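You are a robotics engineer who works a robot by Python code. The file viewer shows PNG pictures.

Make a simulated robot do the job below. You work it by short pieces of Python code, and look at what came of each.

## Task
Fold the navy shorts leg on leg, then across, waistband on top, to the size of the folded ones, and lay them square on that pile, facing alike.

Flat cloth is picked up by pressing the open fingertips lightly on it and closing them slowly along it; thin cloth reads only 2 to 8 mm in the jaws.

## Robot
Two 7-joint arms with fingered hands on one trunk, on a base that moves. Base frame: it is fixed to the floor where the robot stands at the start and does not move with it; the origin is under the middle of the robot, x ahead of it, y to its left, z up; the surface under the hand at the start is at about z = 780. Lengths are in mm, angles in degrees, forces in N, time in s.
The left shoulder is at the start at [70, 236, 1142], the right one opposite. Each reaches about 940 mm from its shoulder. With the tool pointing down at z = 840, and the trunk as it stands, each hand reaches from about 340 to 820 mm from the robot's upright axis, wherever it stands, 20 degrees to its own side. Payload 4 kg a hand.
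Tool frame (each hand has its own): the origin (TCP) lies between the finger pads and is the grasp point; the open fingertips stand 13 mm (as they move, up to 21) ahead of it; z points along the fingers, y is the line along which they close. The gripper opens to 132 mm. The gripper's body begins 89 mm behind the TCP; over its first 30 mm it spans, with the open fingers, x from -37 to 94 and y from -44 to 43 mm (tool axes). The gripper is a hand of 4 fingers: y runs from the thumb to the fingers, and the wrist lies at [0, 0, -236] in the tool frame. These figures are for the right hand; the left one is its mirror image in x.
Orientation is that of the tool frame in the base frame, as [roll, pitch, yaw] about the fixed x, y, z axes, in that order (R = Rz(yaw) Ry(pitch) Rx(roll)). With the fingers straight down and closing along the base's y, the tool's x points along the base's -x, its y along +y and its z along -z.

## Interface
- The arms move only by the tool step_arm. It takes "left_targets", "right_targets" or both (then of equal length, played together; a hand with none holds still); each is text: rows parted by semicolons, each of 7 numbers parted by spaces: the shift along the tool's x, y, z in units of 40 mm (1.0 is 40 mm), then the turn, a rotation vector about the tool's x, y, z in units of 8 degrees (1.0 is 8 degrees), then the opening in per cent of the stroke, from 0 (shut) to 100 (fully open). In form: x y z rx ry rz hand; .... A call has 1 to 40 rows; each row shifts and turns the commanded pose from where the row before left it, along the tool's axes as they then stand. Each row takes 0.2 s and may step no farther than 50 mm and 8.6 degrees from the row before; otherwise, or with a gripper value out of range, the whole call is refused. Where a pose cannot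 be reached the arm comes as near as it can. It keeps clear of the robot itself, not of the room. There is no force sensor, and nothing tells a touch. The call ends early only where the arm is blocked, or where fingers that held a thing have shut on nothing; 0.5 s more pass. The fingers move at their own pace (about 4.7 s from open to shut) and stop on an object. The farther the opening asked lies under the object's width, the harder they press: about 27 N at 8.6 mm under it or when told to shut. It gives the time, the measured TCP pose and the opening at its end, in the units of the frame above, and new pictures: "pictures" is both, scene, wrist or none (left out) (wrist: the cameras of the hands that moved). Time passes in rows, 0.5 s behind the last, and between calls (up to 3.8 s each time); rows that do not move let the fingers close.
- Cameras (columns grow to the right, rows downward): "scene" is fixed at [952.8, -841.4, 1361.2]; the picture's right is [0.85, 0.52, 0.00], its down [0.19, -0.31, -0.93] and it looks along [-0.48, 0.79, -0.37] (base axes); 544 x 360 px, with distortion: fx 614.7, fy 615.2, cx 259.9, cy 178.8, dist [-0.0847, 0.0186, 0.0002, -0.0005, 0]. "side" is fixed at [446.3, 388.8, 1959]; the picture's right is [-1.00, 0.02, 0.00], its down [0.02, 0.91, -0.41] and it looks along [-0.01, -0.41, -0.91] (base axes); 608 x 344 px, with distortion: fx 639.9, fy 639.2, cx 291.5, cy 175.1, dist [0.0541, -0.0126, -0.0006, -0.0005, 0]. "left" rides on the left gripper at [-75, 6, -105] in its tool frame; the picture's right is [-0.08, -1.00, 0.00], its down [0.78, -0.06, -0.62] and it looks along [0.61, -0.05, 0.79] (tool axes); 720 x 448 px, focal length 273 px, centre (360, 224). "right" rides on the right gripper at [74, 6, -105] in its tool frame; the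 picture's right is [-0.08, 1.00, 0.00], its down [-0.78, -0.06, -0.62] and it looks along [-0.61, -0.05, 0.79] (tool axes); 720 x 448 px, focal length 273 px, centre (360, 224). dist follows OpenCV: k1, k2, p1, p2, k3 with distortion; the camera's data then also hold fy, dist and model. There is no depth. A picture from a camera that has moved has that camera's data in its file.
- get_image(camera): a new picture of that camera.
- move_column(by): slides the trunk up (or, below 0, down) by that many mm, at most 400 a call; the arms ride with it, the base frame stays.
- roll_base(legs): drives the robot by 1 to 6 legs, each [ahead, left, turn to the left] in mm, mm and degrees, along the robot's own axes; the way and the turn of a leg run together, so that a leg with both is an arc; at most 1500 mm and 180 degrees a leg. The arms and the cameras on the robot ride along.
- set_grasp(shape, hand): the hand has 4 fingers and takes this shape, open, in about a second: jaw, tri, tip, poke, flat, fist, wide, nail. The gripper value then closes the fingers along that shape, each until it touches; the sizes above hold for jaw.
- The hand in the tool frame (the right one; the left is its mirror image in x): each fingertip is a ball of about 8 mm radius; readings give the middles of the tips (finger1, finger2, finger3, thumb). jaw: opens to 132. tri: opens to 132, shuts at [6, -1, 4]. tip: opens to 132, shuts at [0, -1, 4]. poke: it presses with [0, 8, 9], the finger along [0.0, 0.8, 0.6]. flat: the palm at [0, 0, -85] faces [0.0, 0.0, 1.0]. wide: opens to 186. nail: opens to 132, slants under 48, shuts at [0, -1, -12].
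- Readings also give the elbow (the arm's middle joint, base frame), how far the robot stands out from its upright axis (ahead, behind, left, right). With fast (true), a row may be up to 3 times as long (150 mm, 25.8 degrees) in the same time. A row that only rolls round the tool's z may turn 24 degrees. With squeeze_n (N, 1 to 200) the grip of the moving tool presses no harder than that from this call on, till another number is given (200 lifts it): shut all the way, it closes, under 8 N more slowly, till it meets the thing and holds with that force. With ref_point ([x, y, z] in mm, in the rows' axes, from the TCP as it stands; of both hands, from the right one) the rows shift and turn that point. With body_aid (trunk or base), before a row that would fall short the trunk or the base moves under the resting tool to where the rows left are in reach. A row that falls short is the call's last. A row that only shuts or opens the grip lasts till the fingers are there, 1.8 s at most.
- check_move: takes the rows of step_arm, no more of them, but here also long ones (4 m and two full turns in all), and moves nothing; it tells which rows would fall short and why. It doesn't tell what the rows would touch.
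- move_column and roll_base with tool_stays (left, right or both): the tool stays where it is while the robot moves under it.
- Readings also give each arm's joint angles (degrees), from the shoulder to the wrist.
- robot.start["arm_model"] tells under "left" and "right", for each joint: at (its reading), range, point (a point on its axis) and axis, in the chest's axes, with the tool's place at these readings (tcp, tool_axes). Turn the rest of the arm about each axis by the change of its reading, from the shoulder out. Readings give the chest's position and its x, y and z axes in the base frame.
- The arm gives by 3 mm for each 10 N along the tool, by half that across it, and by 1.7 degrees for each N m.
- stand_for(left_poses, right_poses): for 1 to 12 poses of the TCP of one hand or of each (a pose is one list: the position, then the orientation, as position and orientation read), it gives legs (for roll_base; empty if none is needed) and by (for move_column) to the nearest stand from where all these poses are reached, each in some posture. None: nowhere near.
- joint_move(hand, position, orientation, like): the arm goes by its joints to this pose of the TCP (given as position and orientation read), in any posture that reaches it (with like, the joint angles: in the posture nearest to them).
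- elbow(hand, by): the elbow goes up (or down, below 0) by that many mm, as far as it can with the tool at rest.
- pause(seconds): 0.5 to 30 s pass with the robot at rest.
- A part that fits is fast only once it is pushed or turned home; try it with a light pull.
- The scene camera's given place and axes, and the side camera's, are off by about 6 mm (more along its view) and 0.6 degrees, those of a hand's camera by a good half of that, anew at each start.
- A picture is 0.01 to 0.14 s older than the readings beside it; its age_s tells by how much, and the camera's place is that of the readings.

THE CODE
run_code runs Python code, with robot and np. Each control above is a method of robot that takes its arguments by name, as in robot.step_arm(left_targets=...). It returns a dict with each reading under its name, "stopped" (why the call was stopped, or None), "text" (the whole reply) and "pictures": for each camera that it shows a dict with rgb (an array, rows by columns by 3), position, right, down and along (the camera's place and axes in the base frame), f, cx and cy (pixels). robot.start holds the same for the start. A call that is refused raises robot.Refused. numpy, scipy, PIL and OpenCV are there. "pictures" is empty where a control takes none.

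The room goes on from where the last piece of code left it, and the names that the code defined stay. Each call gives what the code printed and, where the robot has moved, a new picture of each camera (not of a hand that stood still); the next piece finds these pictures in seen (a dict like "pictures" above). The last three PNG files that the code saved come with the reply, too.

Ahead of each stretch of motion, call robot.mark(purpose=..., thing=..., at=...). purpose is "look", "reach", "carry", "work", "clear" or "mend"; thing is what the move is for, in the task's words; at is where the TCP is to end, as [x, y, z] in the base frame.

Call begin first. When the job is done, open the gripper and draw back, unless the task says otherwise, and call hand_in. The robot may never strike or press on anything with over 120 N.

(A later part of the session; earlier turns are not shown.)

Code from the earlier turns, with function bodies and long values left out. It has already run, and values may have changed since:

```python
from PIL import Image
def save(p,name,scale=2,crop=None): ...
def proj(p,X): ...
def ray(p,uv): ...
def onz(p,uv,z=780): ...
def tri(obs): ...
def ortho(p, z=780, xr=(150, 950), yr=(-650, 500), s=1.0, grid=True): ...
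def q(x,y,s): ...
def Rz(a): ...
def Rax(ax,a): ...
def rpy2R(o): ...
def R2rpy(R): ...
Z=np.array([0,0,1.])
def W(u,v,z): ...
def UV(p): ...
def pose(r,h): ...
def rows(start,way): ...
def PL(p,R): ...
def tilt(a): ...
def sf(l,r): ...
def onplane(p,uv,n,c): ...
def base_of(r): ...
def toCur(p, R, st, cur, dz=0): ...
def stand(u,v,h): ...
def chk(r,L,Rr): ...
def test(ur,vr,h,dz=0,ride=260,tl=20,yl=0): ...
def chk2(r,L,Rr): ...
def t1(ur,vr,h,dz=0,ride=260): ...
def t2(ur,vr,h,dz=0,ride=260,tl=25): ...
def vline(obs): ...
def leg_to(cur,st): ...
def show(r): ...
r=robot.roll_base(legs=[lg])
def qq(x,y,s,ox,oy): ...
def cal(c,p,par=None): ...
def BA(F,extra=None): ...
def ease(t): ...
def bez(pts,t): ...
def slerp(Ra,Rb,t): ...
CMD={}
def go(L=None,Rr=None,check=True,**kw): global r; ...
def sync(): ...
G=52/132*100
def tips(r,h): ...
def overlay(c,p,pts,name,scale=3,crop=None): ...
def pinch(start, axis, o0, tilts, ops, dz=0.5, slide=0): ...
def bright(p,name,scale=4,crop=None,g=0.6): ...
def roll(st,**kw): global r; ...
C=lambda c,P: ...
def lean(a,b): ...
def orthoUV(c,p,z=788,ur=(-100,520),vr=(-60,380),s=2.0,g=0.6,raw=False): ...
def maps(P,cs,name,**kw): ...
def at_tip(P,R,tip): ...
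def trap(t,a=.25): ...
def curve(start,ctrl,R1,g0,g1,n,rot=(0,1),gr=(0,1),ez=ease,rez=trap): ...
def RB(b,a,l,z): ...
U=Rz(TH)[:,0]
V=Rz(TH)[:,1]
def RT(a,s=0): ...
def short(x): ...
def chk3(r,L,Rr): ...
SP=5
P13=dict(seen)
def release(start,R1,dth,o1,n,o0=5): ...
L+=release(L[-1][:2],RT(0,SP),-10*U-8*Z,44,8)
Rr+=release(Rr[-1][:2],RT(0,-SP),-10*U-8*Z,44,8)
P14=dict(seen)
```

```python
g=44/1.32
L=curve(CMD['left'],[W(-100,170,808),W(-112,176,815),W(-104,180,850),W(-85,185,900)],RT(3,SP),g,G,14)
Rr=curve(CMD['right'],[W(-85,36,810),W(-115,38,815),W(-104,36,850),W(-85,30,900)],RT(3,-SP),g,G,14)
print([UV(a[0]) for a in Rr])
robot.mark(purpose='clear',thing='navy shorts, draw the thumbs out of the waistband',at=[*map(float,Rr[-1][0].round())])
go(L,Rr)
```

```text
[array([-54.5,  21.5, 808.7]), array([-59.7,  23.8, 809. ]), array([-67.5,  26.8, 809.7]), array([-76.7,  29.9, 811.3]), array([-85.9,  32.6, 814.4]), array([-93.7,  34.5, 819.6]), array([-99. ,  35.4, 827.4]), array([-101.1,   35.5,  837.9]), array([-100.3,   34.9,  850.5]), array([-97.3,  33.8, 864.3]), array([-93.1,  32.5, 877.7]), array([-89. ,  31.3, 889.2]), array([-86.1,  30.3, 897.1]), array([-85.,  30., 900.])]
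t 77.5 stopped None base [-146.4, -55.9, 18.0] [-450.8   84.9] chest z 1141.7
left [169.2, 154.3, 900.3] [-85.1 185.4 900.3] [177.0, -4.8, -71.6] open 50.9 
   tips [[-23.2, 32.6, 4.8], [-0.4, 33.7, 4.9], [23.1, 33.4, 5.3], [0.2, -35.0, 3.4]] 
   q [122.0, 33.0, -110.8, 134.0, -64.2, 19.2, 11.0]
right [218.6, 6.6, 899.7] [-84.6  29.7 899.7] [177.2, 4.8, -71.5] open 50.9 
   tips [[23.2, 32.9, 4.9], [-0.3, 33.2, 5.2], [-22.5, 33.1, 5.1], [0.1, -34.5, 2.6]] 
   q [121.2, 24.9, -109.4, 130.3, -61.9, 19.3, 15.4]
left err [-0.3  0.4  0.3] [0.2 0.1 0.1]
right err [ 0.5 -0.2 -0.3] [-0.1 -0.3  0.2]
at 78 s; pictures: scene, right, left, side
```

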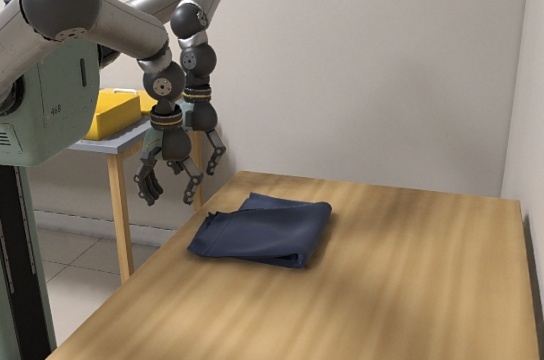

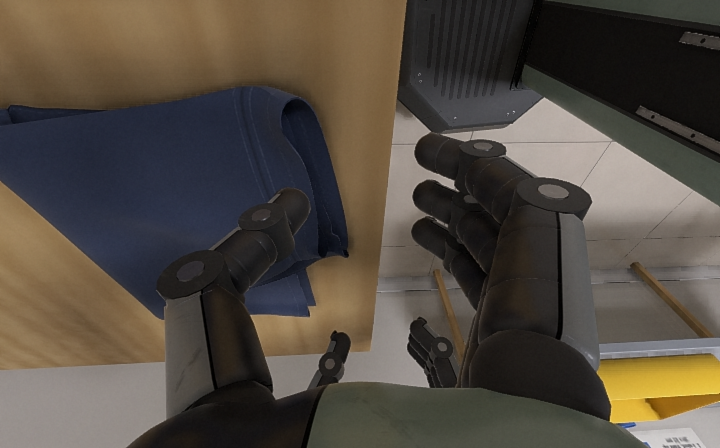

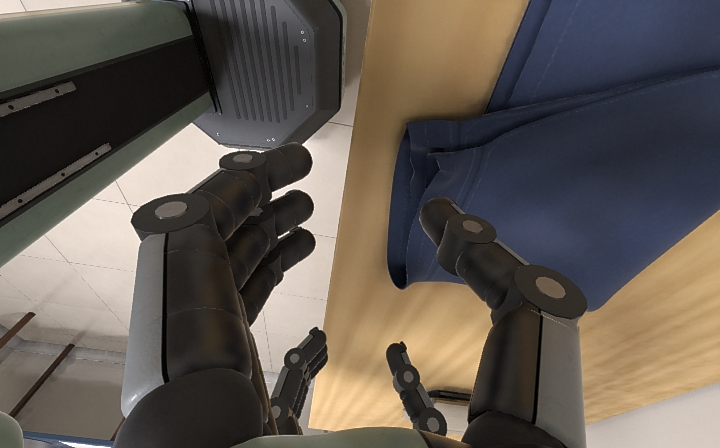

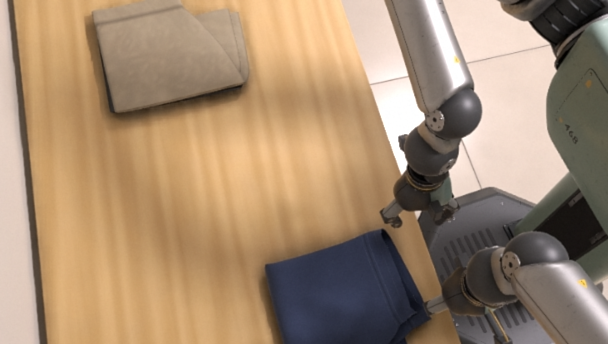

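```python
P15=dict(seen)
kw=dict(z=792,s=1.9,ur=(-130,260),vr=(-50,350))
Image.fromarray(np.vstack([np.hstack([orthoUV(c,P15[c],**kw) for c in cs]) for cs in(('left','right'),('side','scene'))])).save('a.png')
bright(P15['scene'],'b.png',7,(170,175,350,280))
```

```text
at 78 s; pictures: a.png, b.png
```

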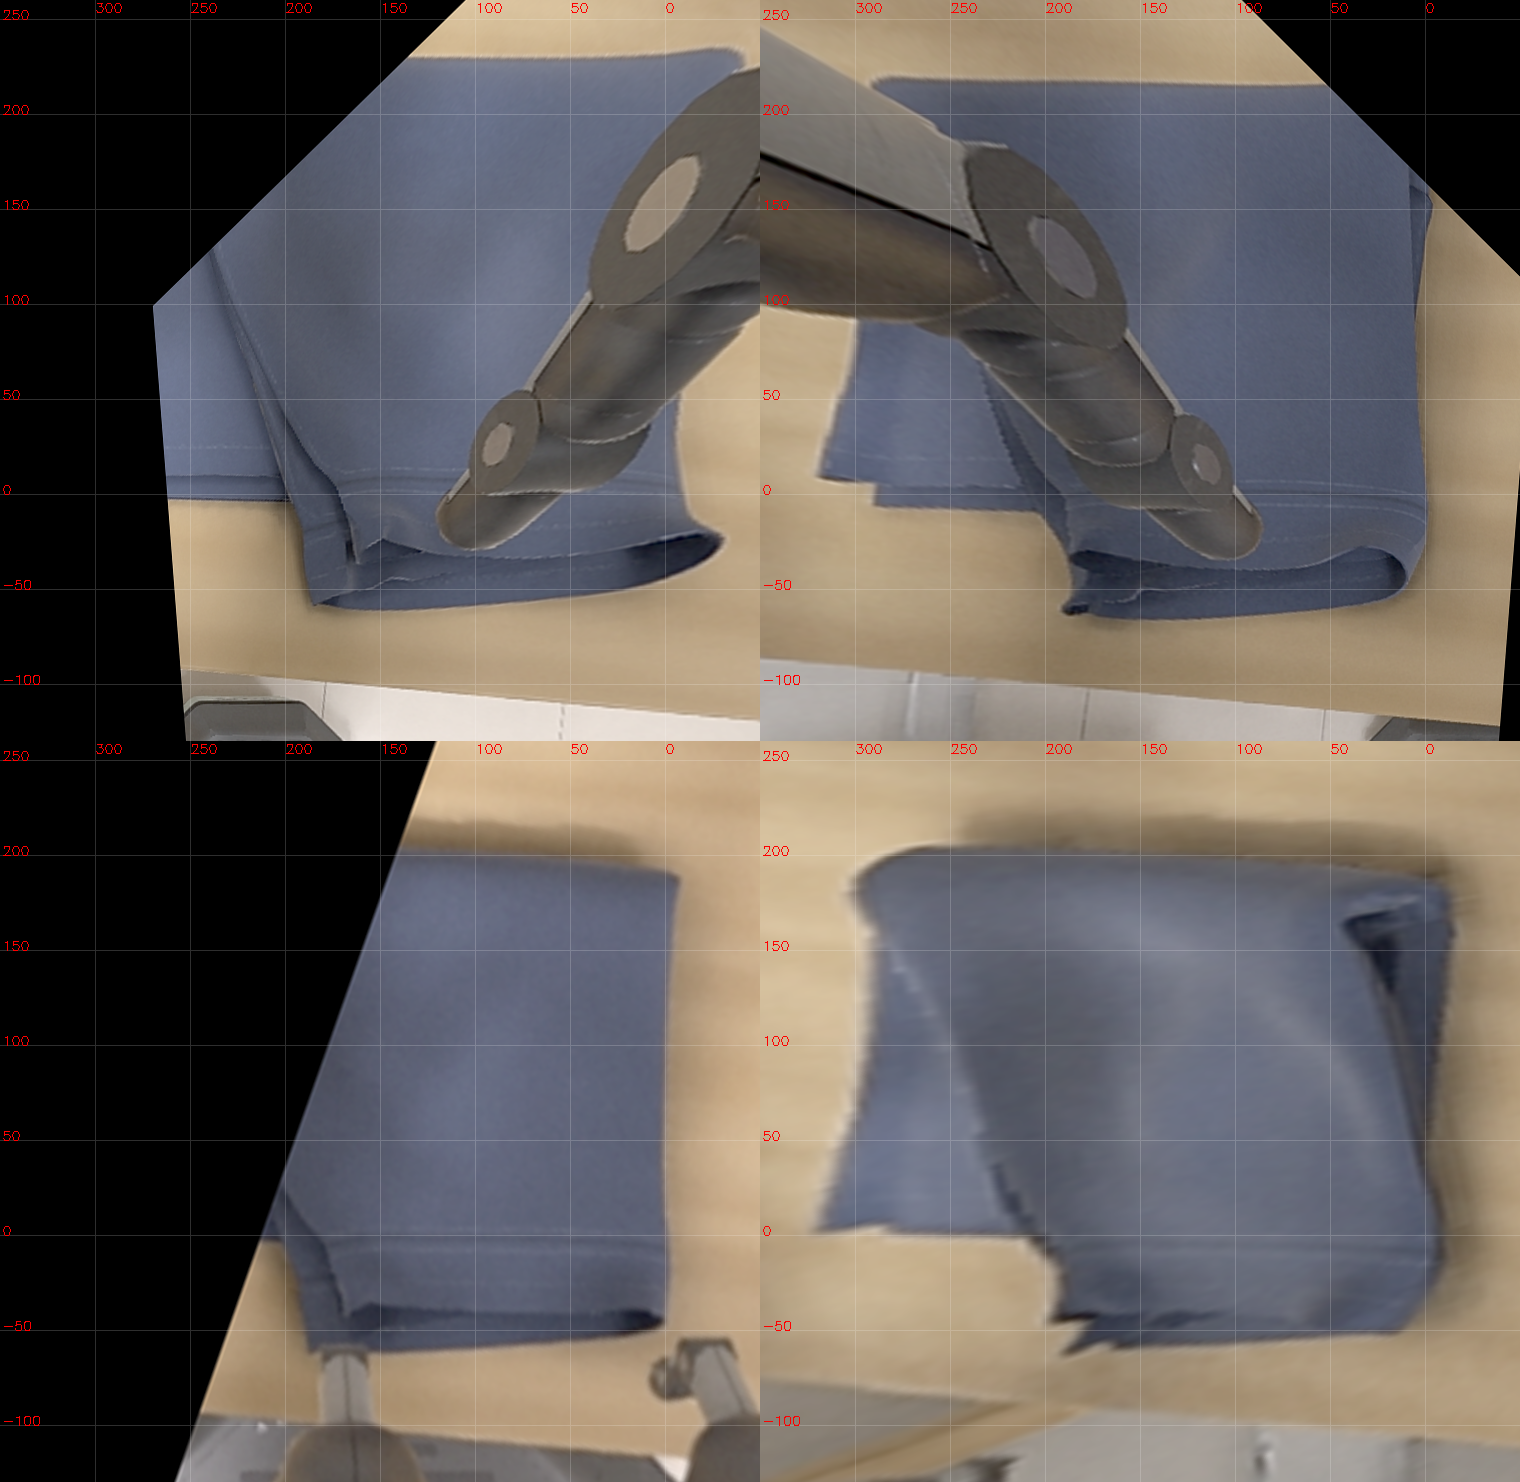

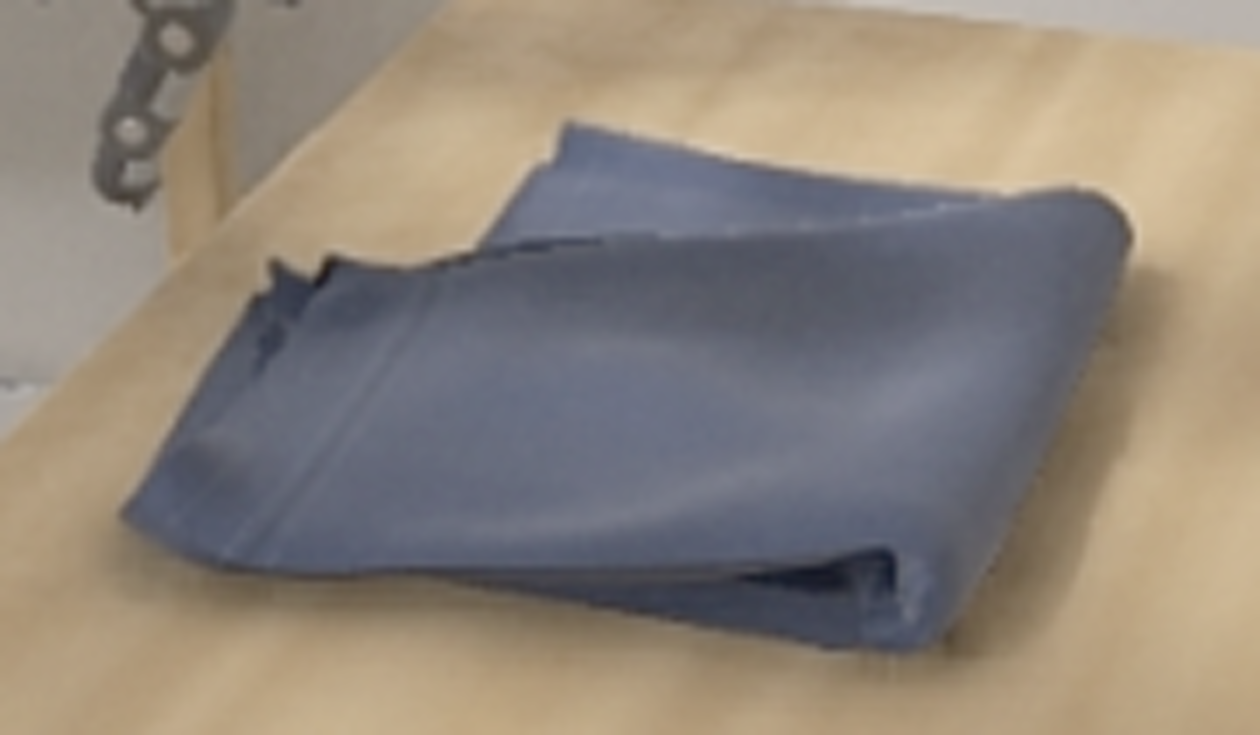

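```python
cur=base_of(r)
GV=(38,232);O2=60;G2=O2/1.32;f3=[0,38,5]
uf=lambda v:190+(v+5)*13/280
RP=lambda a,yaw=0:Rz(yaw)@RT(a,0)
Lq=[(at_tip(W(uf(GV[1])-56,GV[1],850),RP(7),f3),RP(7),G2),(at_tip(W(uf(GV[1])-56,GV[1],798),RP(7),f3),RP(7),G2),(W(uf(GV[1])-45,GV[1],800),RP(16),0),(W(60,GV[1],1075),RP(0),0)]
Rq=[(at_tip(W(uf(GV[0])-56,GV[0],850),RP(7),f3),RP(7),G2),(at_tip(W(uf(GV[0])-56,GV[0],798),RP(7),f3),RP(7),G2),(W(uf(GV[0])-45,GV[0],800),RP(16),0),(W(60,GV[0],1075),RP(0),0)]
print(chk3(r,Lq,Rq))
YAW=87.3
def pair(c,yaw,a):
    d=Rz(yaw-2.7)@V*97
    return (c+d,RP(a,yaw)),(c-d,RP(a,yaw))
for ur,vr,h in[(-280,-480,0),(-280,-480,10),(-280,-480,20),(-330,-480,10),(-330,-500,20),(-250,-460,10)]:
  s=stand(ur,vr,h)
  for a in(10,35):
    seq=[pair(W(235,-650,1075),YAW,0),pair(W(235,-640,1020),YAW,0),pair(W(240,-540,920),YAW,a/2),pair(W(245,-445,830),YAW,a),pair(W(245,-400,860),YAW,a)]
    mid=pair(W(60,100,1075),40,0)
    print((ur,vr,h),a,chk3(r,Lq[-1:]+[(*mid[0],0)]+[(*toCur(*x[0],s,cur),0) for x in seq],Rq[-1:]+[(*mid[1],0)]+[(*toCur(*x[1],s,cur),0) for x in seq]))
```

```text
OK
(-280, -480, 0) 10 R:row 7 (row 7: the arm would meet the robot's body
(-280, -480, 0) 35 R:row 6, 7 (row 6: joint 2, 3 at its end (1 is at the shoulder)
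(-280, -480, 10) 10 L:row 3, 4 (row 3: the arm would meet the robot's body
(-280, -480, 10) 35 L:row 3, 4 (row 3: the arm would meet the robot's body R:row 6, 7 (row 6: joint 3, 5 at its end (1 is at the shoulder)
(-280, -480, 20) 10 L:row 3, 4, 5 (row 3: the arm would meet the robot's body
(-280, -480, 20) 35 L:row 3, 4, 5 (row 3: the arm would meet the robot's body R:row 6, 7 (row 6: joint 3, 5 at its end (1 is at the shoulder)
(-330, -480, 10) 10 L:row 3, 4 (row 3: the arm would meet the robot's body R:row 7 (row 7: joint 3 at its end (1 is at the shoulder)
(-330, -480, 10) 35 L:row 3, 4 (row 3: the arm would meet the robot's body R:row 6, 7 (row 6: joint 3, 5 at its end (1 is at the shoulder)
(-330, -500, 20) 10 L:row 3, 4, 5 (row 3: the arm would meet the robot's body
(-330, -500, 20) 35 L:row 3, 4, 5 (row 3: the arm would meet the robot's body R:row 6, 7 (row 6: joint 3, 5 at its end (1 is at the shoulder)
(-250, -460, 10) 10 L:row 3, 4, 5 (row 3: the arm would meet the robot's body
(-250, -460, 10) 35 L:row 3, 4 (row 3: the arm would meet the robot's body R:row 6, 7 (row 6: joint 3, 5 at its end (1 is at the shoulder)
at 78 s; pictures: scene, side
```

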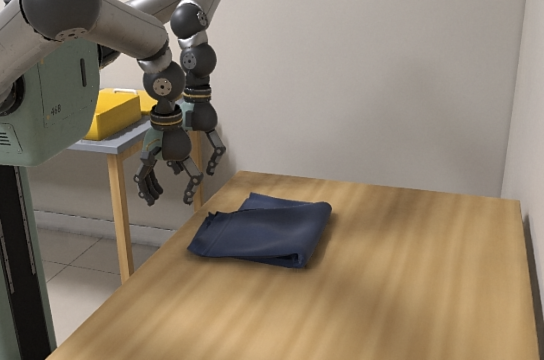

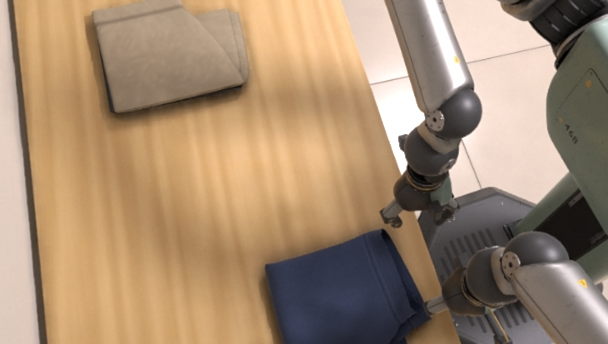

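```python
Rp=RP(6,-2)
def app(h,v):
    e=lambda z:at_tip(W(uf(v)-55,v,z),Rp,f3)
    return curve(CMD[h],[CMD[h][0]*.4+e(900)*.6,e(900),e(860),e(796)],Rp,G,G2,14,rot=(0,.6),gr=(0,.4))
L=app('left',GV[1]);Rr=app('right',GV[0])
print([UV(a[0]) for a in Rr])
robot.mark(purpose='reach',thing='folded navy shorts, folded edge',at=[*map(float,Rr[-1][0].round())])
go(L,Rr)
for h in('left','right'): print([UV(t) for t in tips(r,h)])
```

```text
[array([-76. ,  30.2, 900. ]), array([-51.4,  30.9, 900.1]), array([-15.9,  31.8, 900. ]), array([ 25.2,  32.8, 899.3]), array([ 66.5,  33.9, 897. ]), array([103.5,  34.8, 892.3]), array([133. ,  35.6, 884.3]), array([153.6,  36.1, 872.8]), array([166.1,  36.4, 858.2]), array([172.3,  36.6, 841.7]), array([174.6,  36.6, 825.1]), array([175.2,  36.7, 810.7]), array([175.3,  36.7, 800.7]), array([175.3,  36.7, 797. ])]
t 80.8 stopped None base [-146.4, -55.9, 18.0] [-450.8   84.9] chest z 1141.9
left [411.1, 282.2, 799.6] [184.7 230.9 799.6] [174.2, -0.1, -73.5] open 58.9 
   tips [[-23.2, 38.6, 4.8], [0.6, 37.7, 5.7], [22.9, 37.2, 5.0], [-0.2, -38.6, 2.6]] 
   q [104.2, 9.5, -130.6, 62.4, -65.1, 34.1, -38.2]
right [463.9, 95.8, 799.3] [176.3  37.3 799.3] [173.9, 0.2, -73.5] open 59.7 
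   tips [[22.8, 37.6, 4.8], [0.6, 37.9, 4.8], [-22.6, 38.0, 4.5], [0.6, -38.6, 3.7]] 
   q [103.1, -2.6, -131.0, 56.4, -63.5, 38.5, -27.1]
left err [0.3 0.3 2.6] [-0.  -0.2  0.2]
right err [0.7 1.  2.3] [0.2 0.2 0.2]
[array([146.6, 255.3, 798.7]), array([146.6, 231.5, 797.7]), array([146.5, 209.2, 798.4]), array([222.8, 229.9, 793.1])]
[array([137.7,  15.7, 798.4]), array([138.1,  37.9, 798.6]), array([138.8,  61.1, 798.9]), array([214.3,  35.6, 791.5])]
at 81 s; pictures: scene, right, left, side
```

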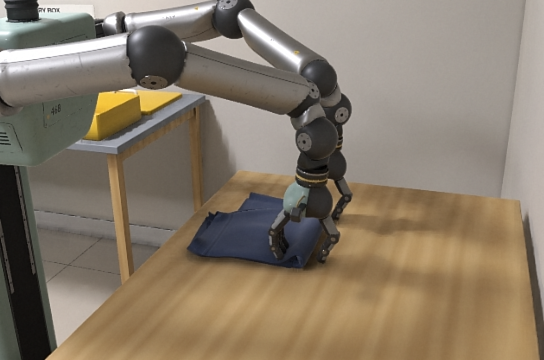

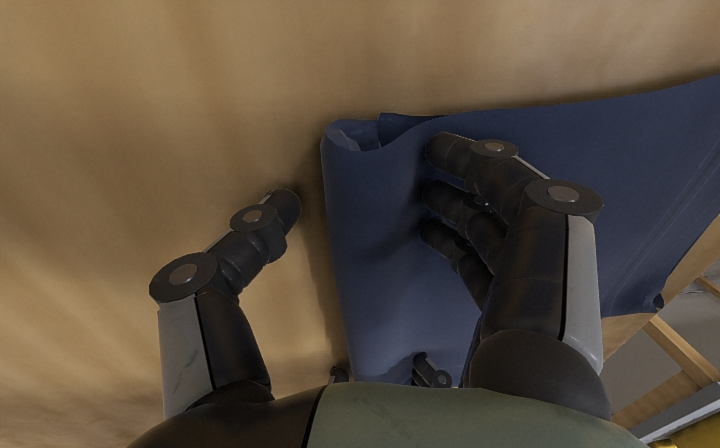

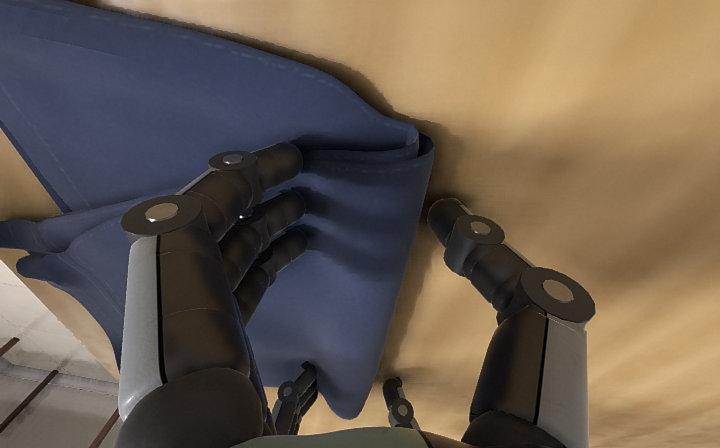

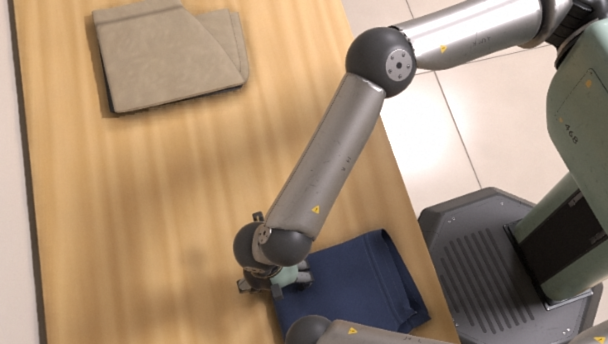

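```python
ops=[55,50,45,40,35,30,25,20,15,9,0,0,0,0];tl=np.array([6.2,6.5,7,7.6,8.4,9.4,10.5,12,13.5,15,15,15,15,15])-6
ax=Rz(-2)@V
L=pinch(CMD['left'],ax,60,tl,ops,dz=0);Rr=pinch(CMD['right'],ax,60,tl,ops,dz=0)
robot.mark(purpose='reach',thing='folded navy shorts, pinch the folded edge',at=[*map(float,Rr[-1][0].round())])
go(L,Rr,squeeze_n=15)
for h in('left','right'): print([UV(t) for t in tips(r,h)])
```

```text
t 84.1 stopped None base [-146.4, -55.9, 18.0] [-450.8   84.9] chest z 1141.8
left [385.9, 273.1, 800.8] [157.9 230.2 800.8] [165.3, -0.3, -73.8] open 14.4 
   tips [[-23.3, 11.9, 4.1], [0.3, 15.9, 5.1], [23.2, 12.3, 3.5], [0.3, -10.2, 1.2]] 
   q [103.1, 5.0, -134.9, 56.2, -70.3, 45.6, -43.9]
right [438.1, 88.5, 799.6] [149.5  38.5 799.6] [165.0, 0.2, -73.4] open 16.0 
   tips [[23.2, 11.8, 3.7], [0.0, 15.2, 3.8], [-22.6, 13.2, 3.8], [0.4, -9.9, -0.1]] 
   q [101.9, -6.6, -135.9, 50.4, -67.2, 51.2, -31.9]
left err [ 1.8 -0.9  2.4] [-0.2 -0.4 -0.1]
right err [1.7 1.5 1.2] [0.2 0.1 0.3]
[array([146.2, 253.9, 799.7]), array([141.2, 230.5, 799.9]), array([144.3, 207.5, 800.7]), array([167.5, 229.5, 797.1])]
[array([136.5,  15.7, 799. ]), array([133.9,  39. , 799.9]), array([136.5,  61.5, 799.4]), array([159.1,  37.8, 797.1])]
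at 84 s; pictures: scene, right, left, side
```

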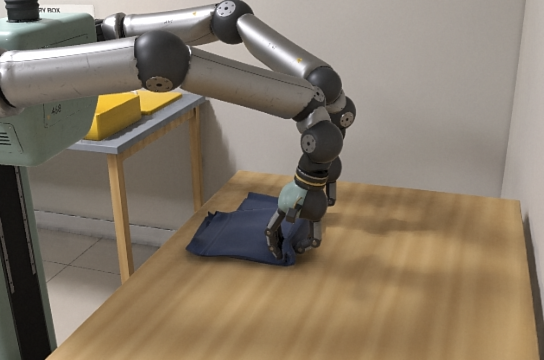

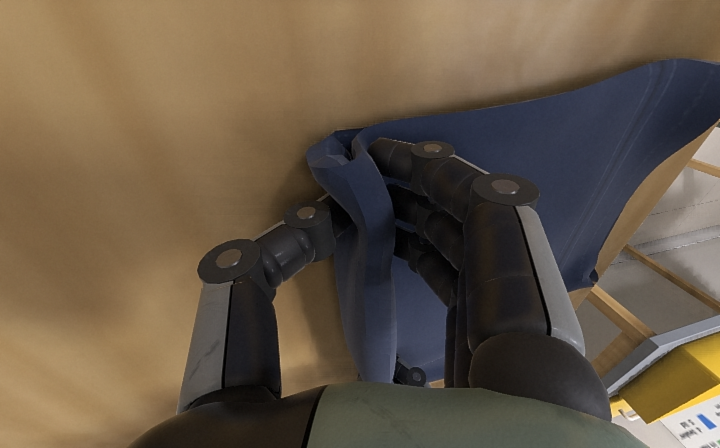

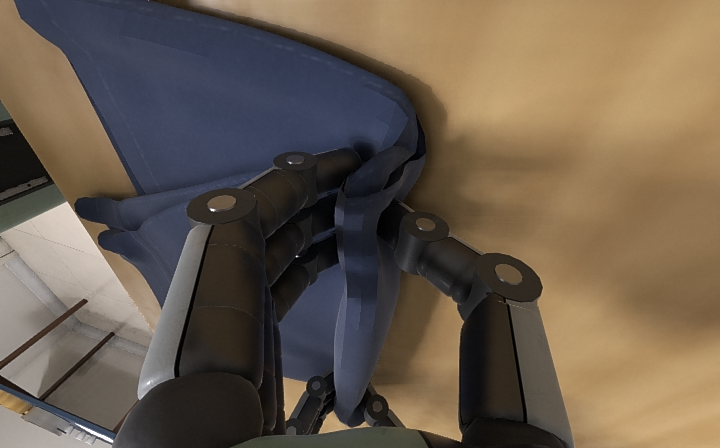

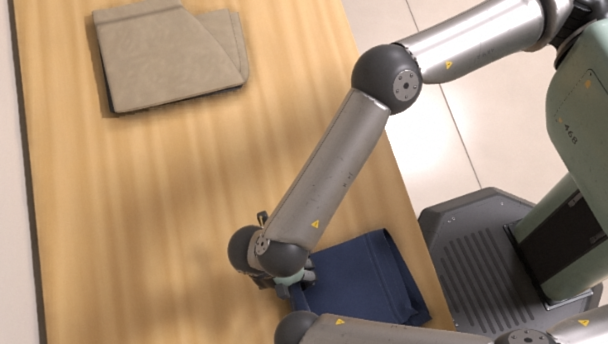

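```python
cur=base_of(r)
HALF=np.linalg.norm(CMD['left'][0]-CMD['right'][0])/2;print(HALF)
def pair(c,yaw,a):
    d=Rz(yaw-2.5)@V*HALF
    return (c+d,RP(a,yaw-2)),(c-d,RP(a,yaw-2))
Wd=Rz(-3.7)@V   # along the pile, toward its fold
CF=W(247,-449,0)
def lay(d,z): return CF-Wd*d+Z*z
seq=[pair(lay(205,1075),YAW,5),pair(lay(195,1020),YAW,5),pair(lay(100,930),YAW,10),pair(lay(0,831),YAW,15),pair(lay(-32,831),YAW,7),pair(lay(-32,900),YAW,0)]
top=pair(W(50,134,1075),0,5);mid=pair(W(60,50,1075),45,5)
res=[]
for ur in(-250,-275,-300):
 for vr in(-470,-495):
  o=[]
  for h in(-8,-3,2,7):
    s=stand(ur,vr,h)
    o.append((h,chk2(r,[(*top[0],0),(*mid[0],0)]+[(*toCur(*x[0],s,cur),0) for x in seq],[(*top[1],0),(*mid[1],0)]+[(*toCur(*x[1],s,cur),0) for x in seq])))
  print(ur,vr,o)
```

```text
97.10449091371748
-250 -470 [(-8, 'L:3 R:6,7,8b'), (-3, 'R:6'), (2, 'OK'), (7, 'L:3b')]
-250 -495 [(-8, 'L:3 R:6,7,8b'), (-3, 'R:6,7'), (2, 'OK'), (7, 'OK')]
-275 -470 [(-8, 'L:3,4 R:4,6,7,8'), (-3, 'L:3 R:6,7'), (2, 'OK'), (7, 'L:3,4b')]
-275 -495 [(-8, 'L:3 R:3,6,7,8'), (-3, 'L:3 R:6,7,8'), (2, 'R:6'), (7, 'OK')]
-300 -470 [(-8, 'L:3 R:3,6,7,8'), (-3, 'L:3,4 R:4,6,7,8'), (2, 'L:3 R:6'), (7, 'L:3,4b')]
-300 -495 [(-8, 'L:3 R:3,6,7,8'), (-3, 'L:3,4 R:4,6,7,8'), (2, 'L:3 R:6,7'), (7, 'L:3b')]
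at 84 s; pictures: scene, side
```

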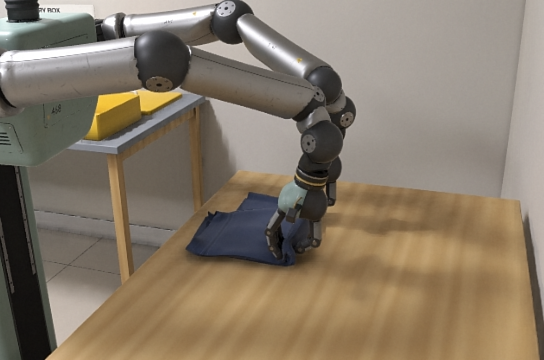

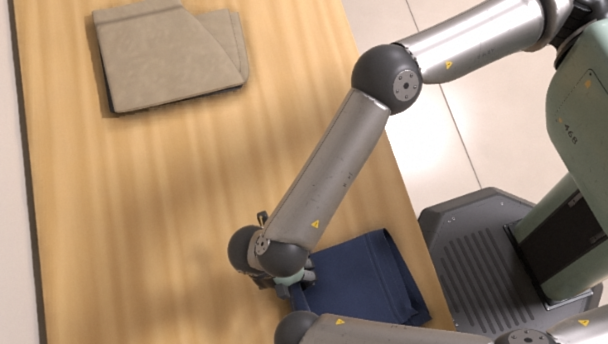

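```python
c0=(CMD['left'][0]+CMD['right'][0])/2
def pairpath(ctrl,y0,y1,a0,a1,n,ez=ease,rot=(0,1)):
    L=[];Rr=[]
    for i in range(1,n+1):
        t=i/n;f=trap(float(np.clip((t-rot[0])/(rot[1]-rot[0]),0,1)))
        a,b=pair(bez(ctrl,ez(t)),y0+(y1-y0)*f,a0+(a1-a0)*ease(t));L.append((*a,0));Rr.append((*b,0))
    return L,Rr
print(UV(c0),UV(pair(c0,0,15)[0][0]),UV(CMD['left'][0]))
L,Rr=pairpath([c0,c0+Z*70-U*10,W(60,134,960),W(45,134,1075)],0,0,15,3,16)
robot.mark(purpose='carry',thing='folded navy shorts, onto the pile',at=[*map(float,pair(lay(0,831),YAW,15)[1][0].round())])
go(L,Rr)
```

```text
[152.  134.6 798.4] [156.2 231.6 798.4] [156.5 231.6 798.4]
t 88.0 stopped None base [-146.4, -55.9, 18.0] [-450.8   84.9] chest z 1142.4
left [282.6, 240.1, 1074.2] [  49.5  231.3 1074.2] [176.9, 0.0, -73.9] open 13.3 
   tips [[-23.8, 10.2, 4.2], [0.0, 15.1, 4.9], [22.5, 10.6, 3.8], [0.3, -10.2, 1.2]] 
   q [145.8, 20.8, -128.0, 99.1, -71.0, 50.9, -23.9]
right [336.1, 53.9, 1074.1] [  41.8   37.7 1074.1] [176.7, -0.1, -73.5] open 10.3 
   tips [[23.0, 9.8, 4.0], [0.4, 13.5, 5.5], [-23.0, 10.3, 4.2], [-0.2, -9.6, 0.3]] 
   q [142.0, 10.3, -120.4, 93.6, -69.4, 52.6, -10.2]
left err [ 0.1  0.3 -0.8] [-0.   0.1 -0.2]
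right err [ 0.8  1.  -0.9] [-0.2  0.3  0.2]
at 88 s; pictures: scene, right, left, side
```

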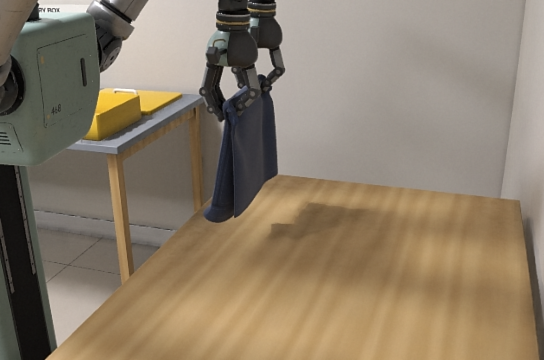

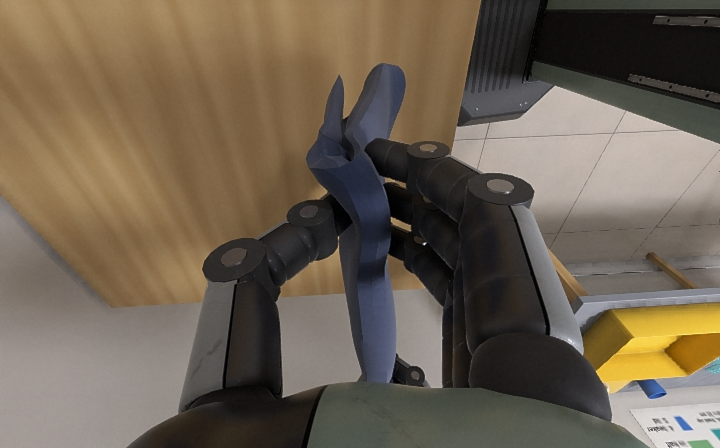

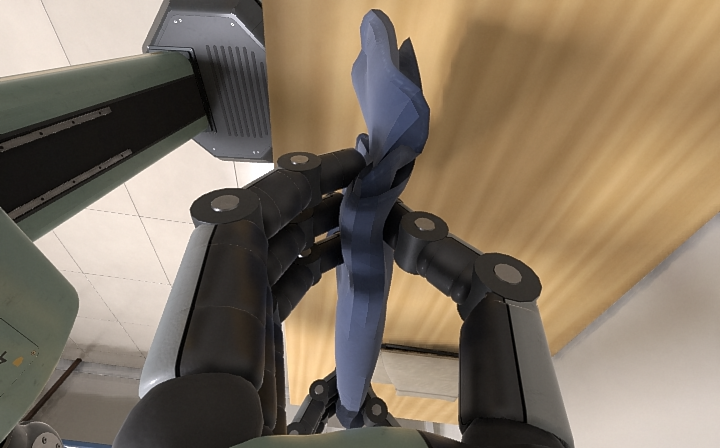

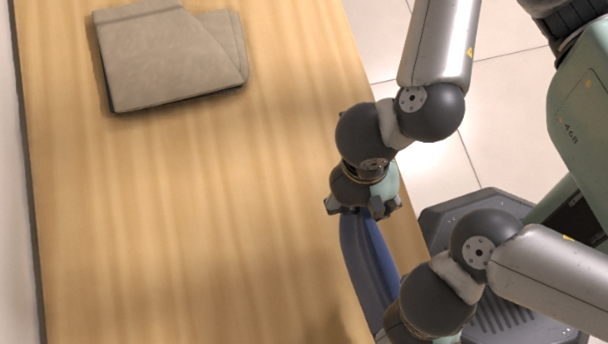

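```python
P16=dict(seen)
bright(P16['scene'],'a.png',6,(180,60,310,240));bright(P16['right'],'b.png',5,(280,40,450,240));bright(P16['left'],'c.png',5,(310,0,470,240))
s_=C('scene',P16);r_=C('right',P16)
for n,a,b in[('hem in',(235,216),(339,75)),('waist',(210,222),(388,64))]:
    p_,e=tri([(s_,a),(r_,b)]);print(n,UV(p_),e)
for n,a in[('hem out',(277,172))]:
    p_,e=tri([(s_,a),(C('left',P16),(409,38))]);print(n,UV(p_),e)
```

```text
hem in [ 50.5  12.  873.9] [0.5, 0.5]
waist [-5.000e-01  1.120e+01  8.565e+02] [1.3, 1.3]
hem out [ 77.4 285.3 862.8] [3.0, 3.0]
at 88 s; pictures: a.png, b.png, c.png
```

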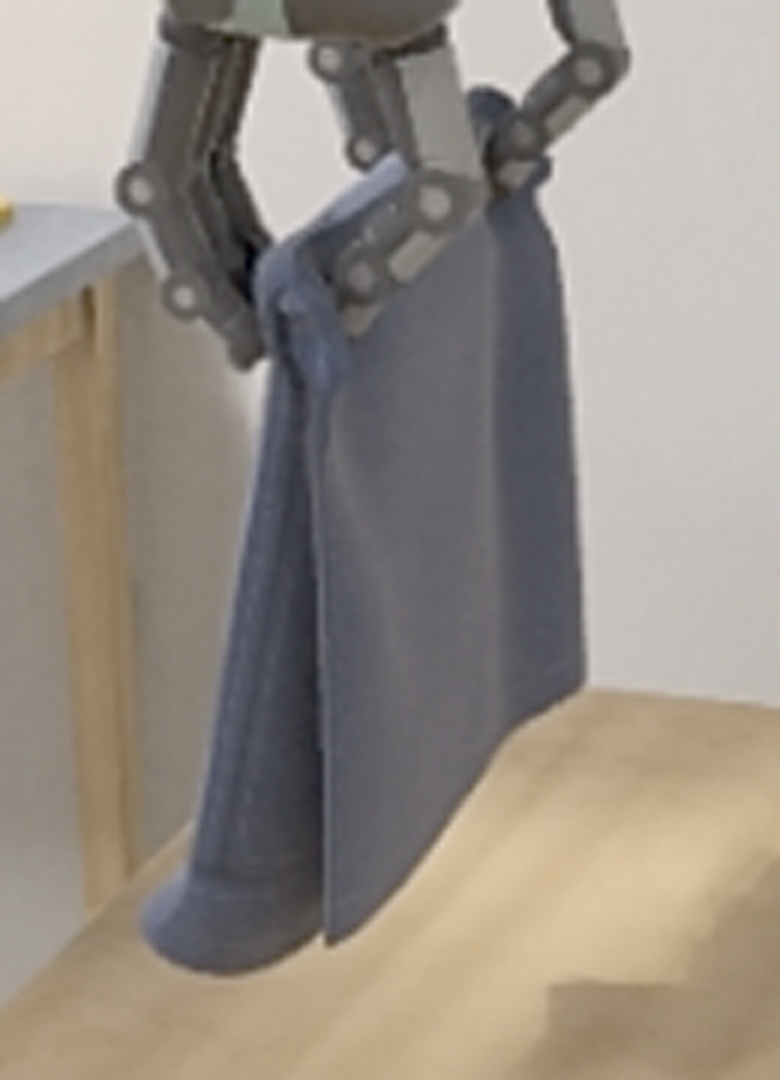

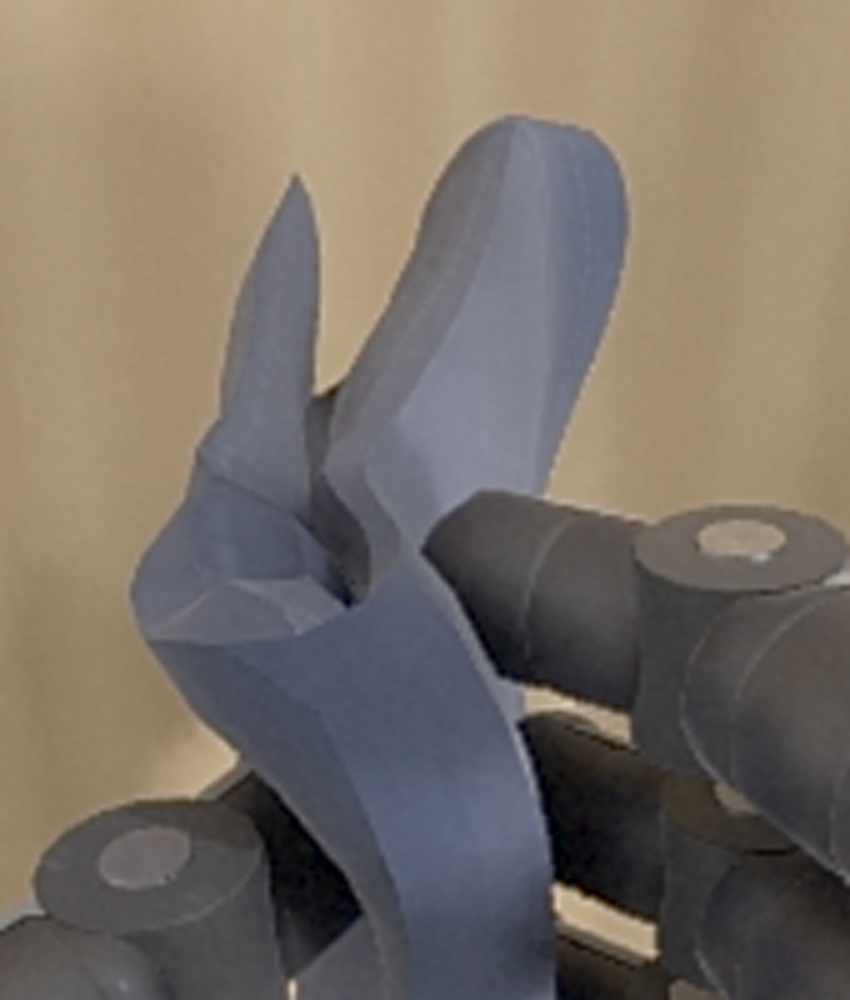

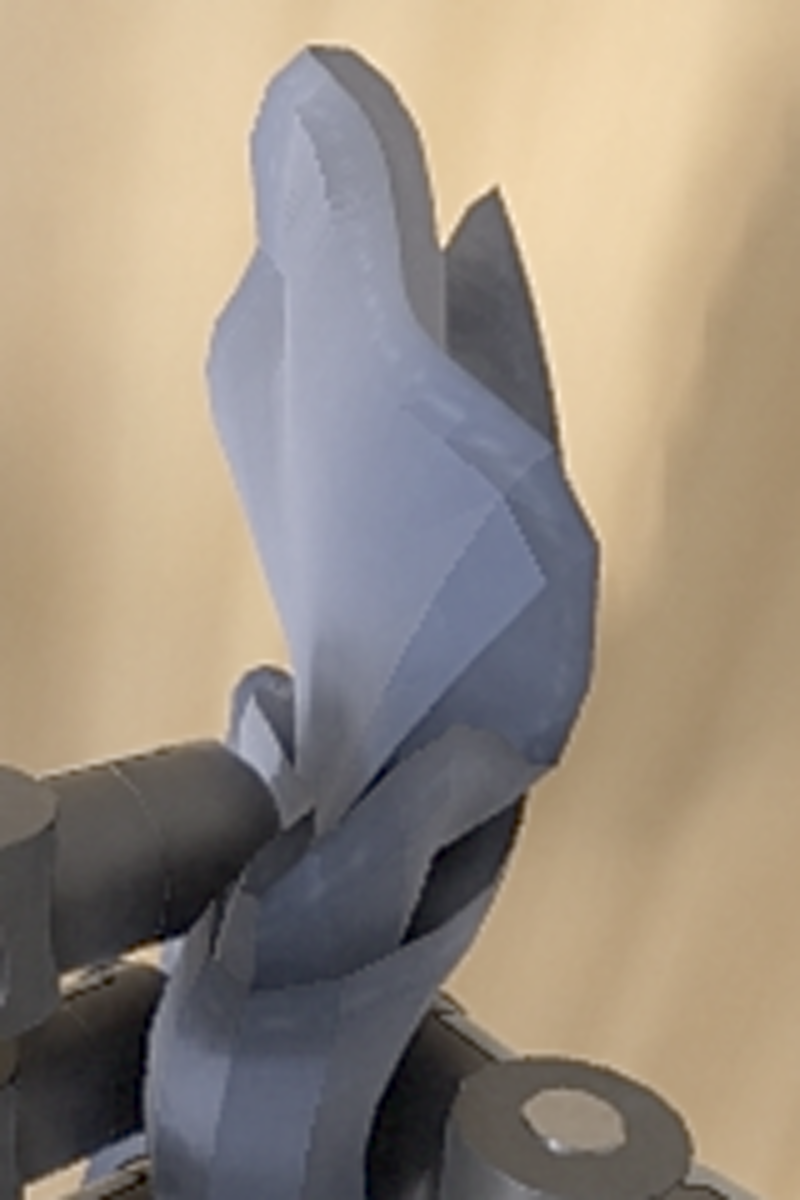

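```python
cur=base_of(r);SP_=stand(-255,-480,3)
CF=W(247,-444,0)
a,b=pair(lay(208,1075),YAW,3)
pa,_=toCur(*a,SP_,cur);pb,_=toCur(*b,SP_,cur);cT=(pa+pb)/2;yT=YAW+cur[2]-SP_[2];print(UV(cT),yT)
c0=(CMD['left'][0]+CMD['right'][0])/2
L,Rr=pairpath([c0,c0*.5+cT*.5+V*20+U*10,cT],0,yT,3,3,20)
robot.mark(purpose='carry',thing='folded navy shorts, onto the pile',at=[*map(float,pair(lay(0,831),YAW,15)[1][0].round())])
if go(L,Rr):
    roll(SP_)
```

```text
[  27.1 -114.5 1075. ] 84.0
t 93.0 stopped None base [-146.4, -55.9, 18.0] [-450.8   84.9] chest z 1141.8
left [274.3, -111.9, 1074.6] [ -68.9 -100.3 1074.6] [177.1, 0.1, 10.2] open 12.9 
   tips [[-23.3, 10.4, 3.4], [0.0, 15.1, 4.9], [22.5, 10.6, 3.8], [0.3, -10.2, 1.2]] 
   q [140.2, -13.6, -99.9, 83.1, -67.3, 50.4, 96.5]
right [466.9, -78.9, 1074.1] [ 124.3 -129.5 1074.1] [176.9, 0.2, 10.1] open 9.5 
   tips [[23.0, 9.8, 4.0], [0.4, 13.5, 5.5], [-23.0, 10.3, 4.2], [-0.2, -9.6, 0.3]] 
   q [144.5, 15.1, -142.5, 84.7, -68.4, 53.0, -118.3]
left err [ 0.1 -0.2 -0.4] [ 0.1  0.1 -0.1]
right err [ 1.3 -0.3 -0.9] [-0.1  0.2 -0.2]
leg [182.4, -569.5, 3.3]
t 96.9 stopped None base [218.9, -530.6, 21.7] [-253.  -480.4] chest z 1141.7
left [641.6, -562.1, 1074.2] [ 138.4 -643.1 1074.2] [177.2, 0.1, 13.6] open 12.9 
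   tips [[-23.3, 10.4, 3.4], [0.0, 15.1, 4.9], [22.5, 10.6, 3.8], [0.3, -10.2, 1.2]] 
   q [140.2, -13.7, -99.9, 82.9, -67.3, 50.5, 96.4]
right [831.8, -517.9, 1073.6] [ 332.9 -660.8 1073.6] [176.9, 0.2, 13.5] open 8.7 
   tips [[23.0, 9.8, 4.0], [0.2, 14.3, 6.3], [-23.1, 8.3, 4.1], [-0.2, -9.6, 0.3]] 
   q [144.5, 15.1, -142.6, 84.7, -68.4, 53.0, -118.3]
at 97 s; pictures: scene, right, left, side
```

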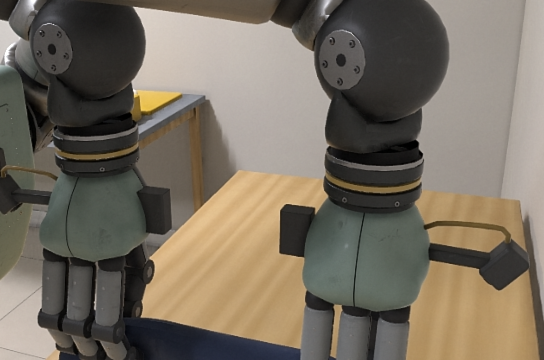

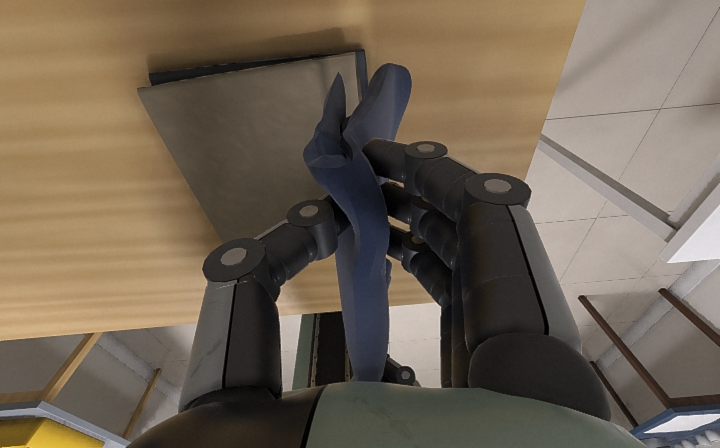

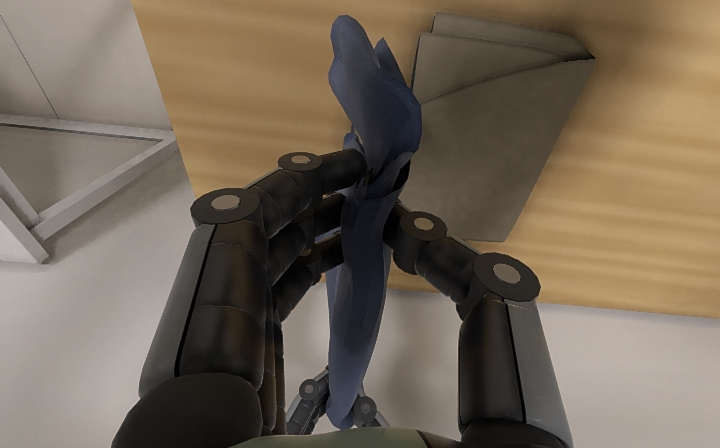

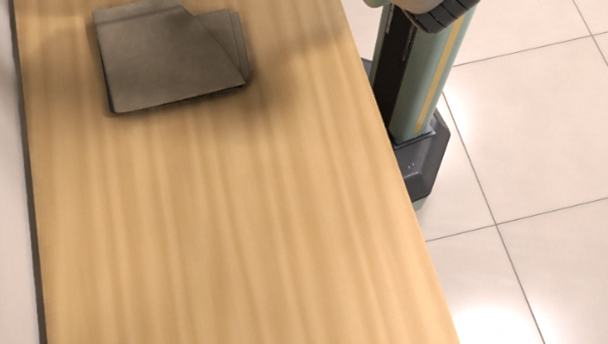

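```python
P17=dict(seen)
kw=dict(z=808,s=1.5,ur=(20,440),vr=(-720,-350))
Image.fromarray(np.hstack([orthoUV(c,P17[c],**kw) for c in('left','right','side')])).save('a.png')
l_,r_,s_=C('left',P17),C('right',P17),C('side',P17)
for n,o in[('pfar',[(l_,(505,241)),(r_,(138,88)),(s_,qq(272,672,6,70,0))]),('pnear',[(l_,(594,59)),(s_,qq(1040,487,6,70,0))]),('hem1',[(l_,(420,34)),(s_,qq(945,52,6,70,0))]),('hem2',[(l_,(436,12)),(s_,qq(1008,73,6,70,0))]),('waistfar',[(r_,(355,53)),(s_,qq(135,68,6,70,0))])]:
    p_,e=tri(o);print(n,UV(p_),e)
bright(P17['right'],'b.png',4,(120,20,440,260))
```

```text
pfar [ 375.4 -410.   810.9] [2.4, 2.4, 1.0]
pnear [ 106.8 -393.7  808.8] [0.4, 0.4]
hem1 [  82.4 -589.6  800.2] [1.6, 1.6]
hem2 [  62.9 -574.5  797.8] [1.5, 1.5]
waistfar [ 364.  -674.8  805.8] [0.9, 0.9]
at 97 s; pictures: a.png, b.png
```

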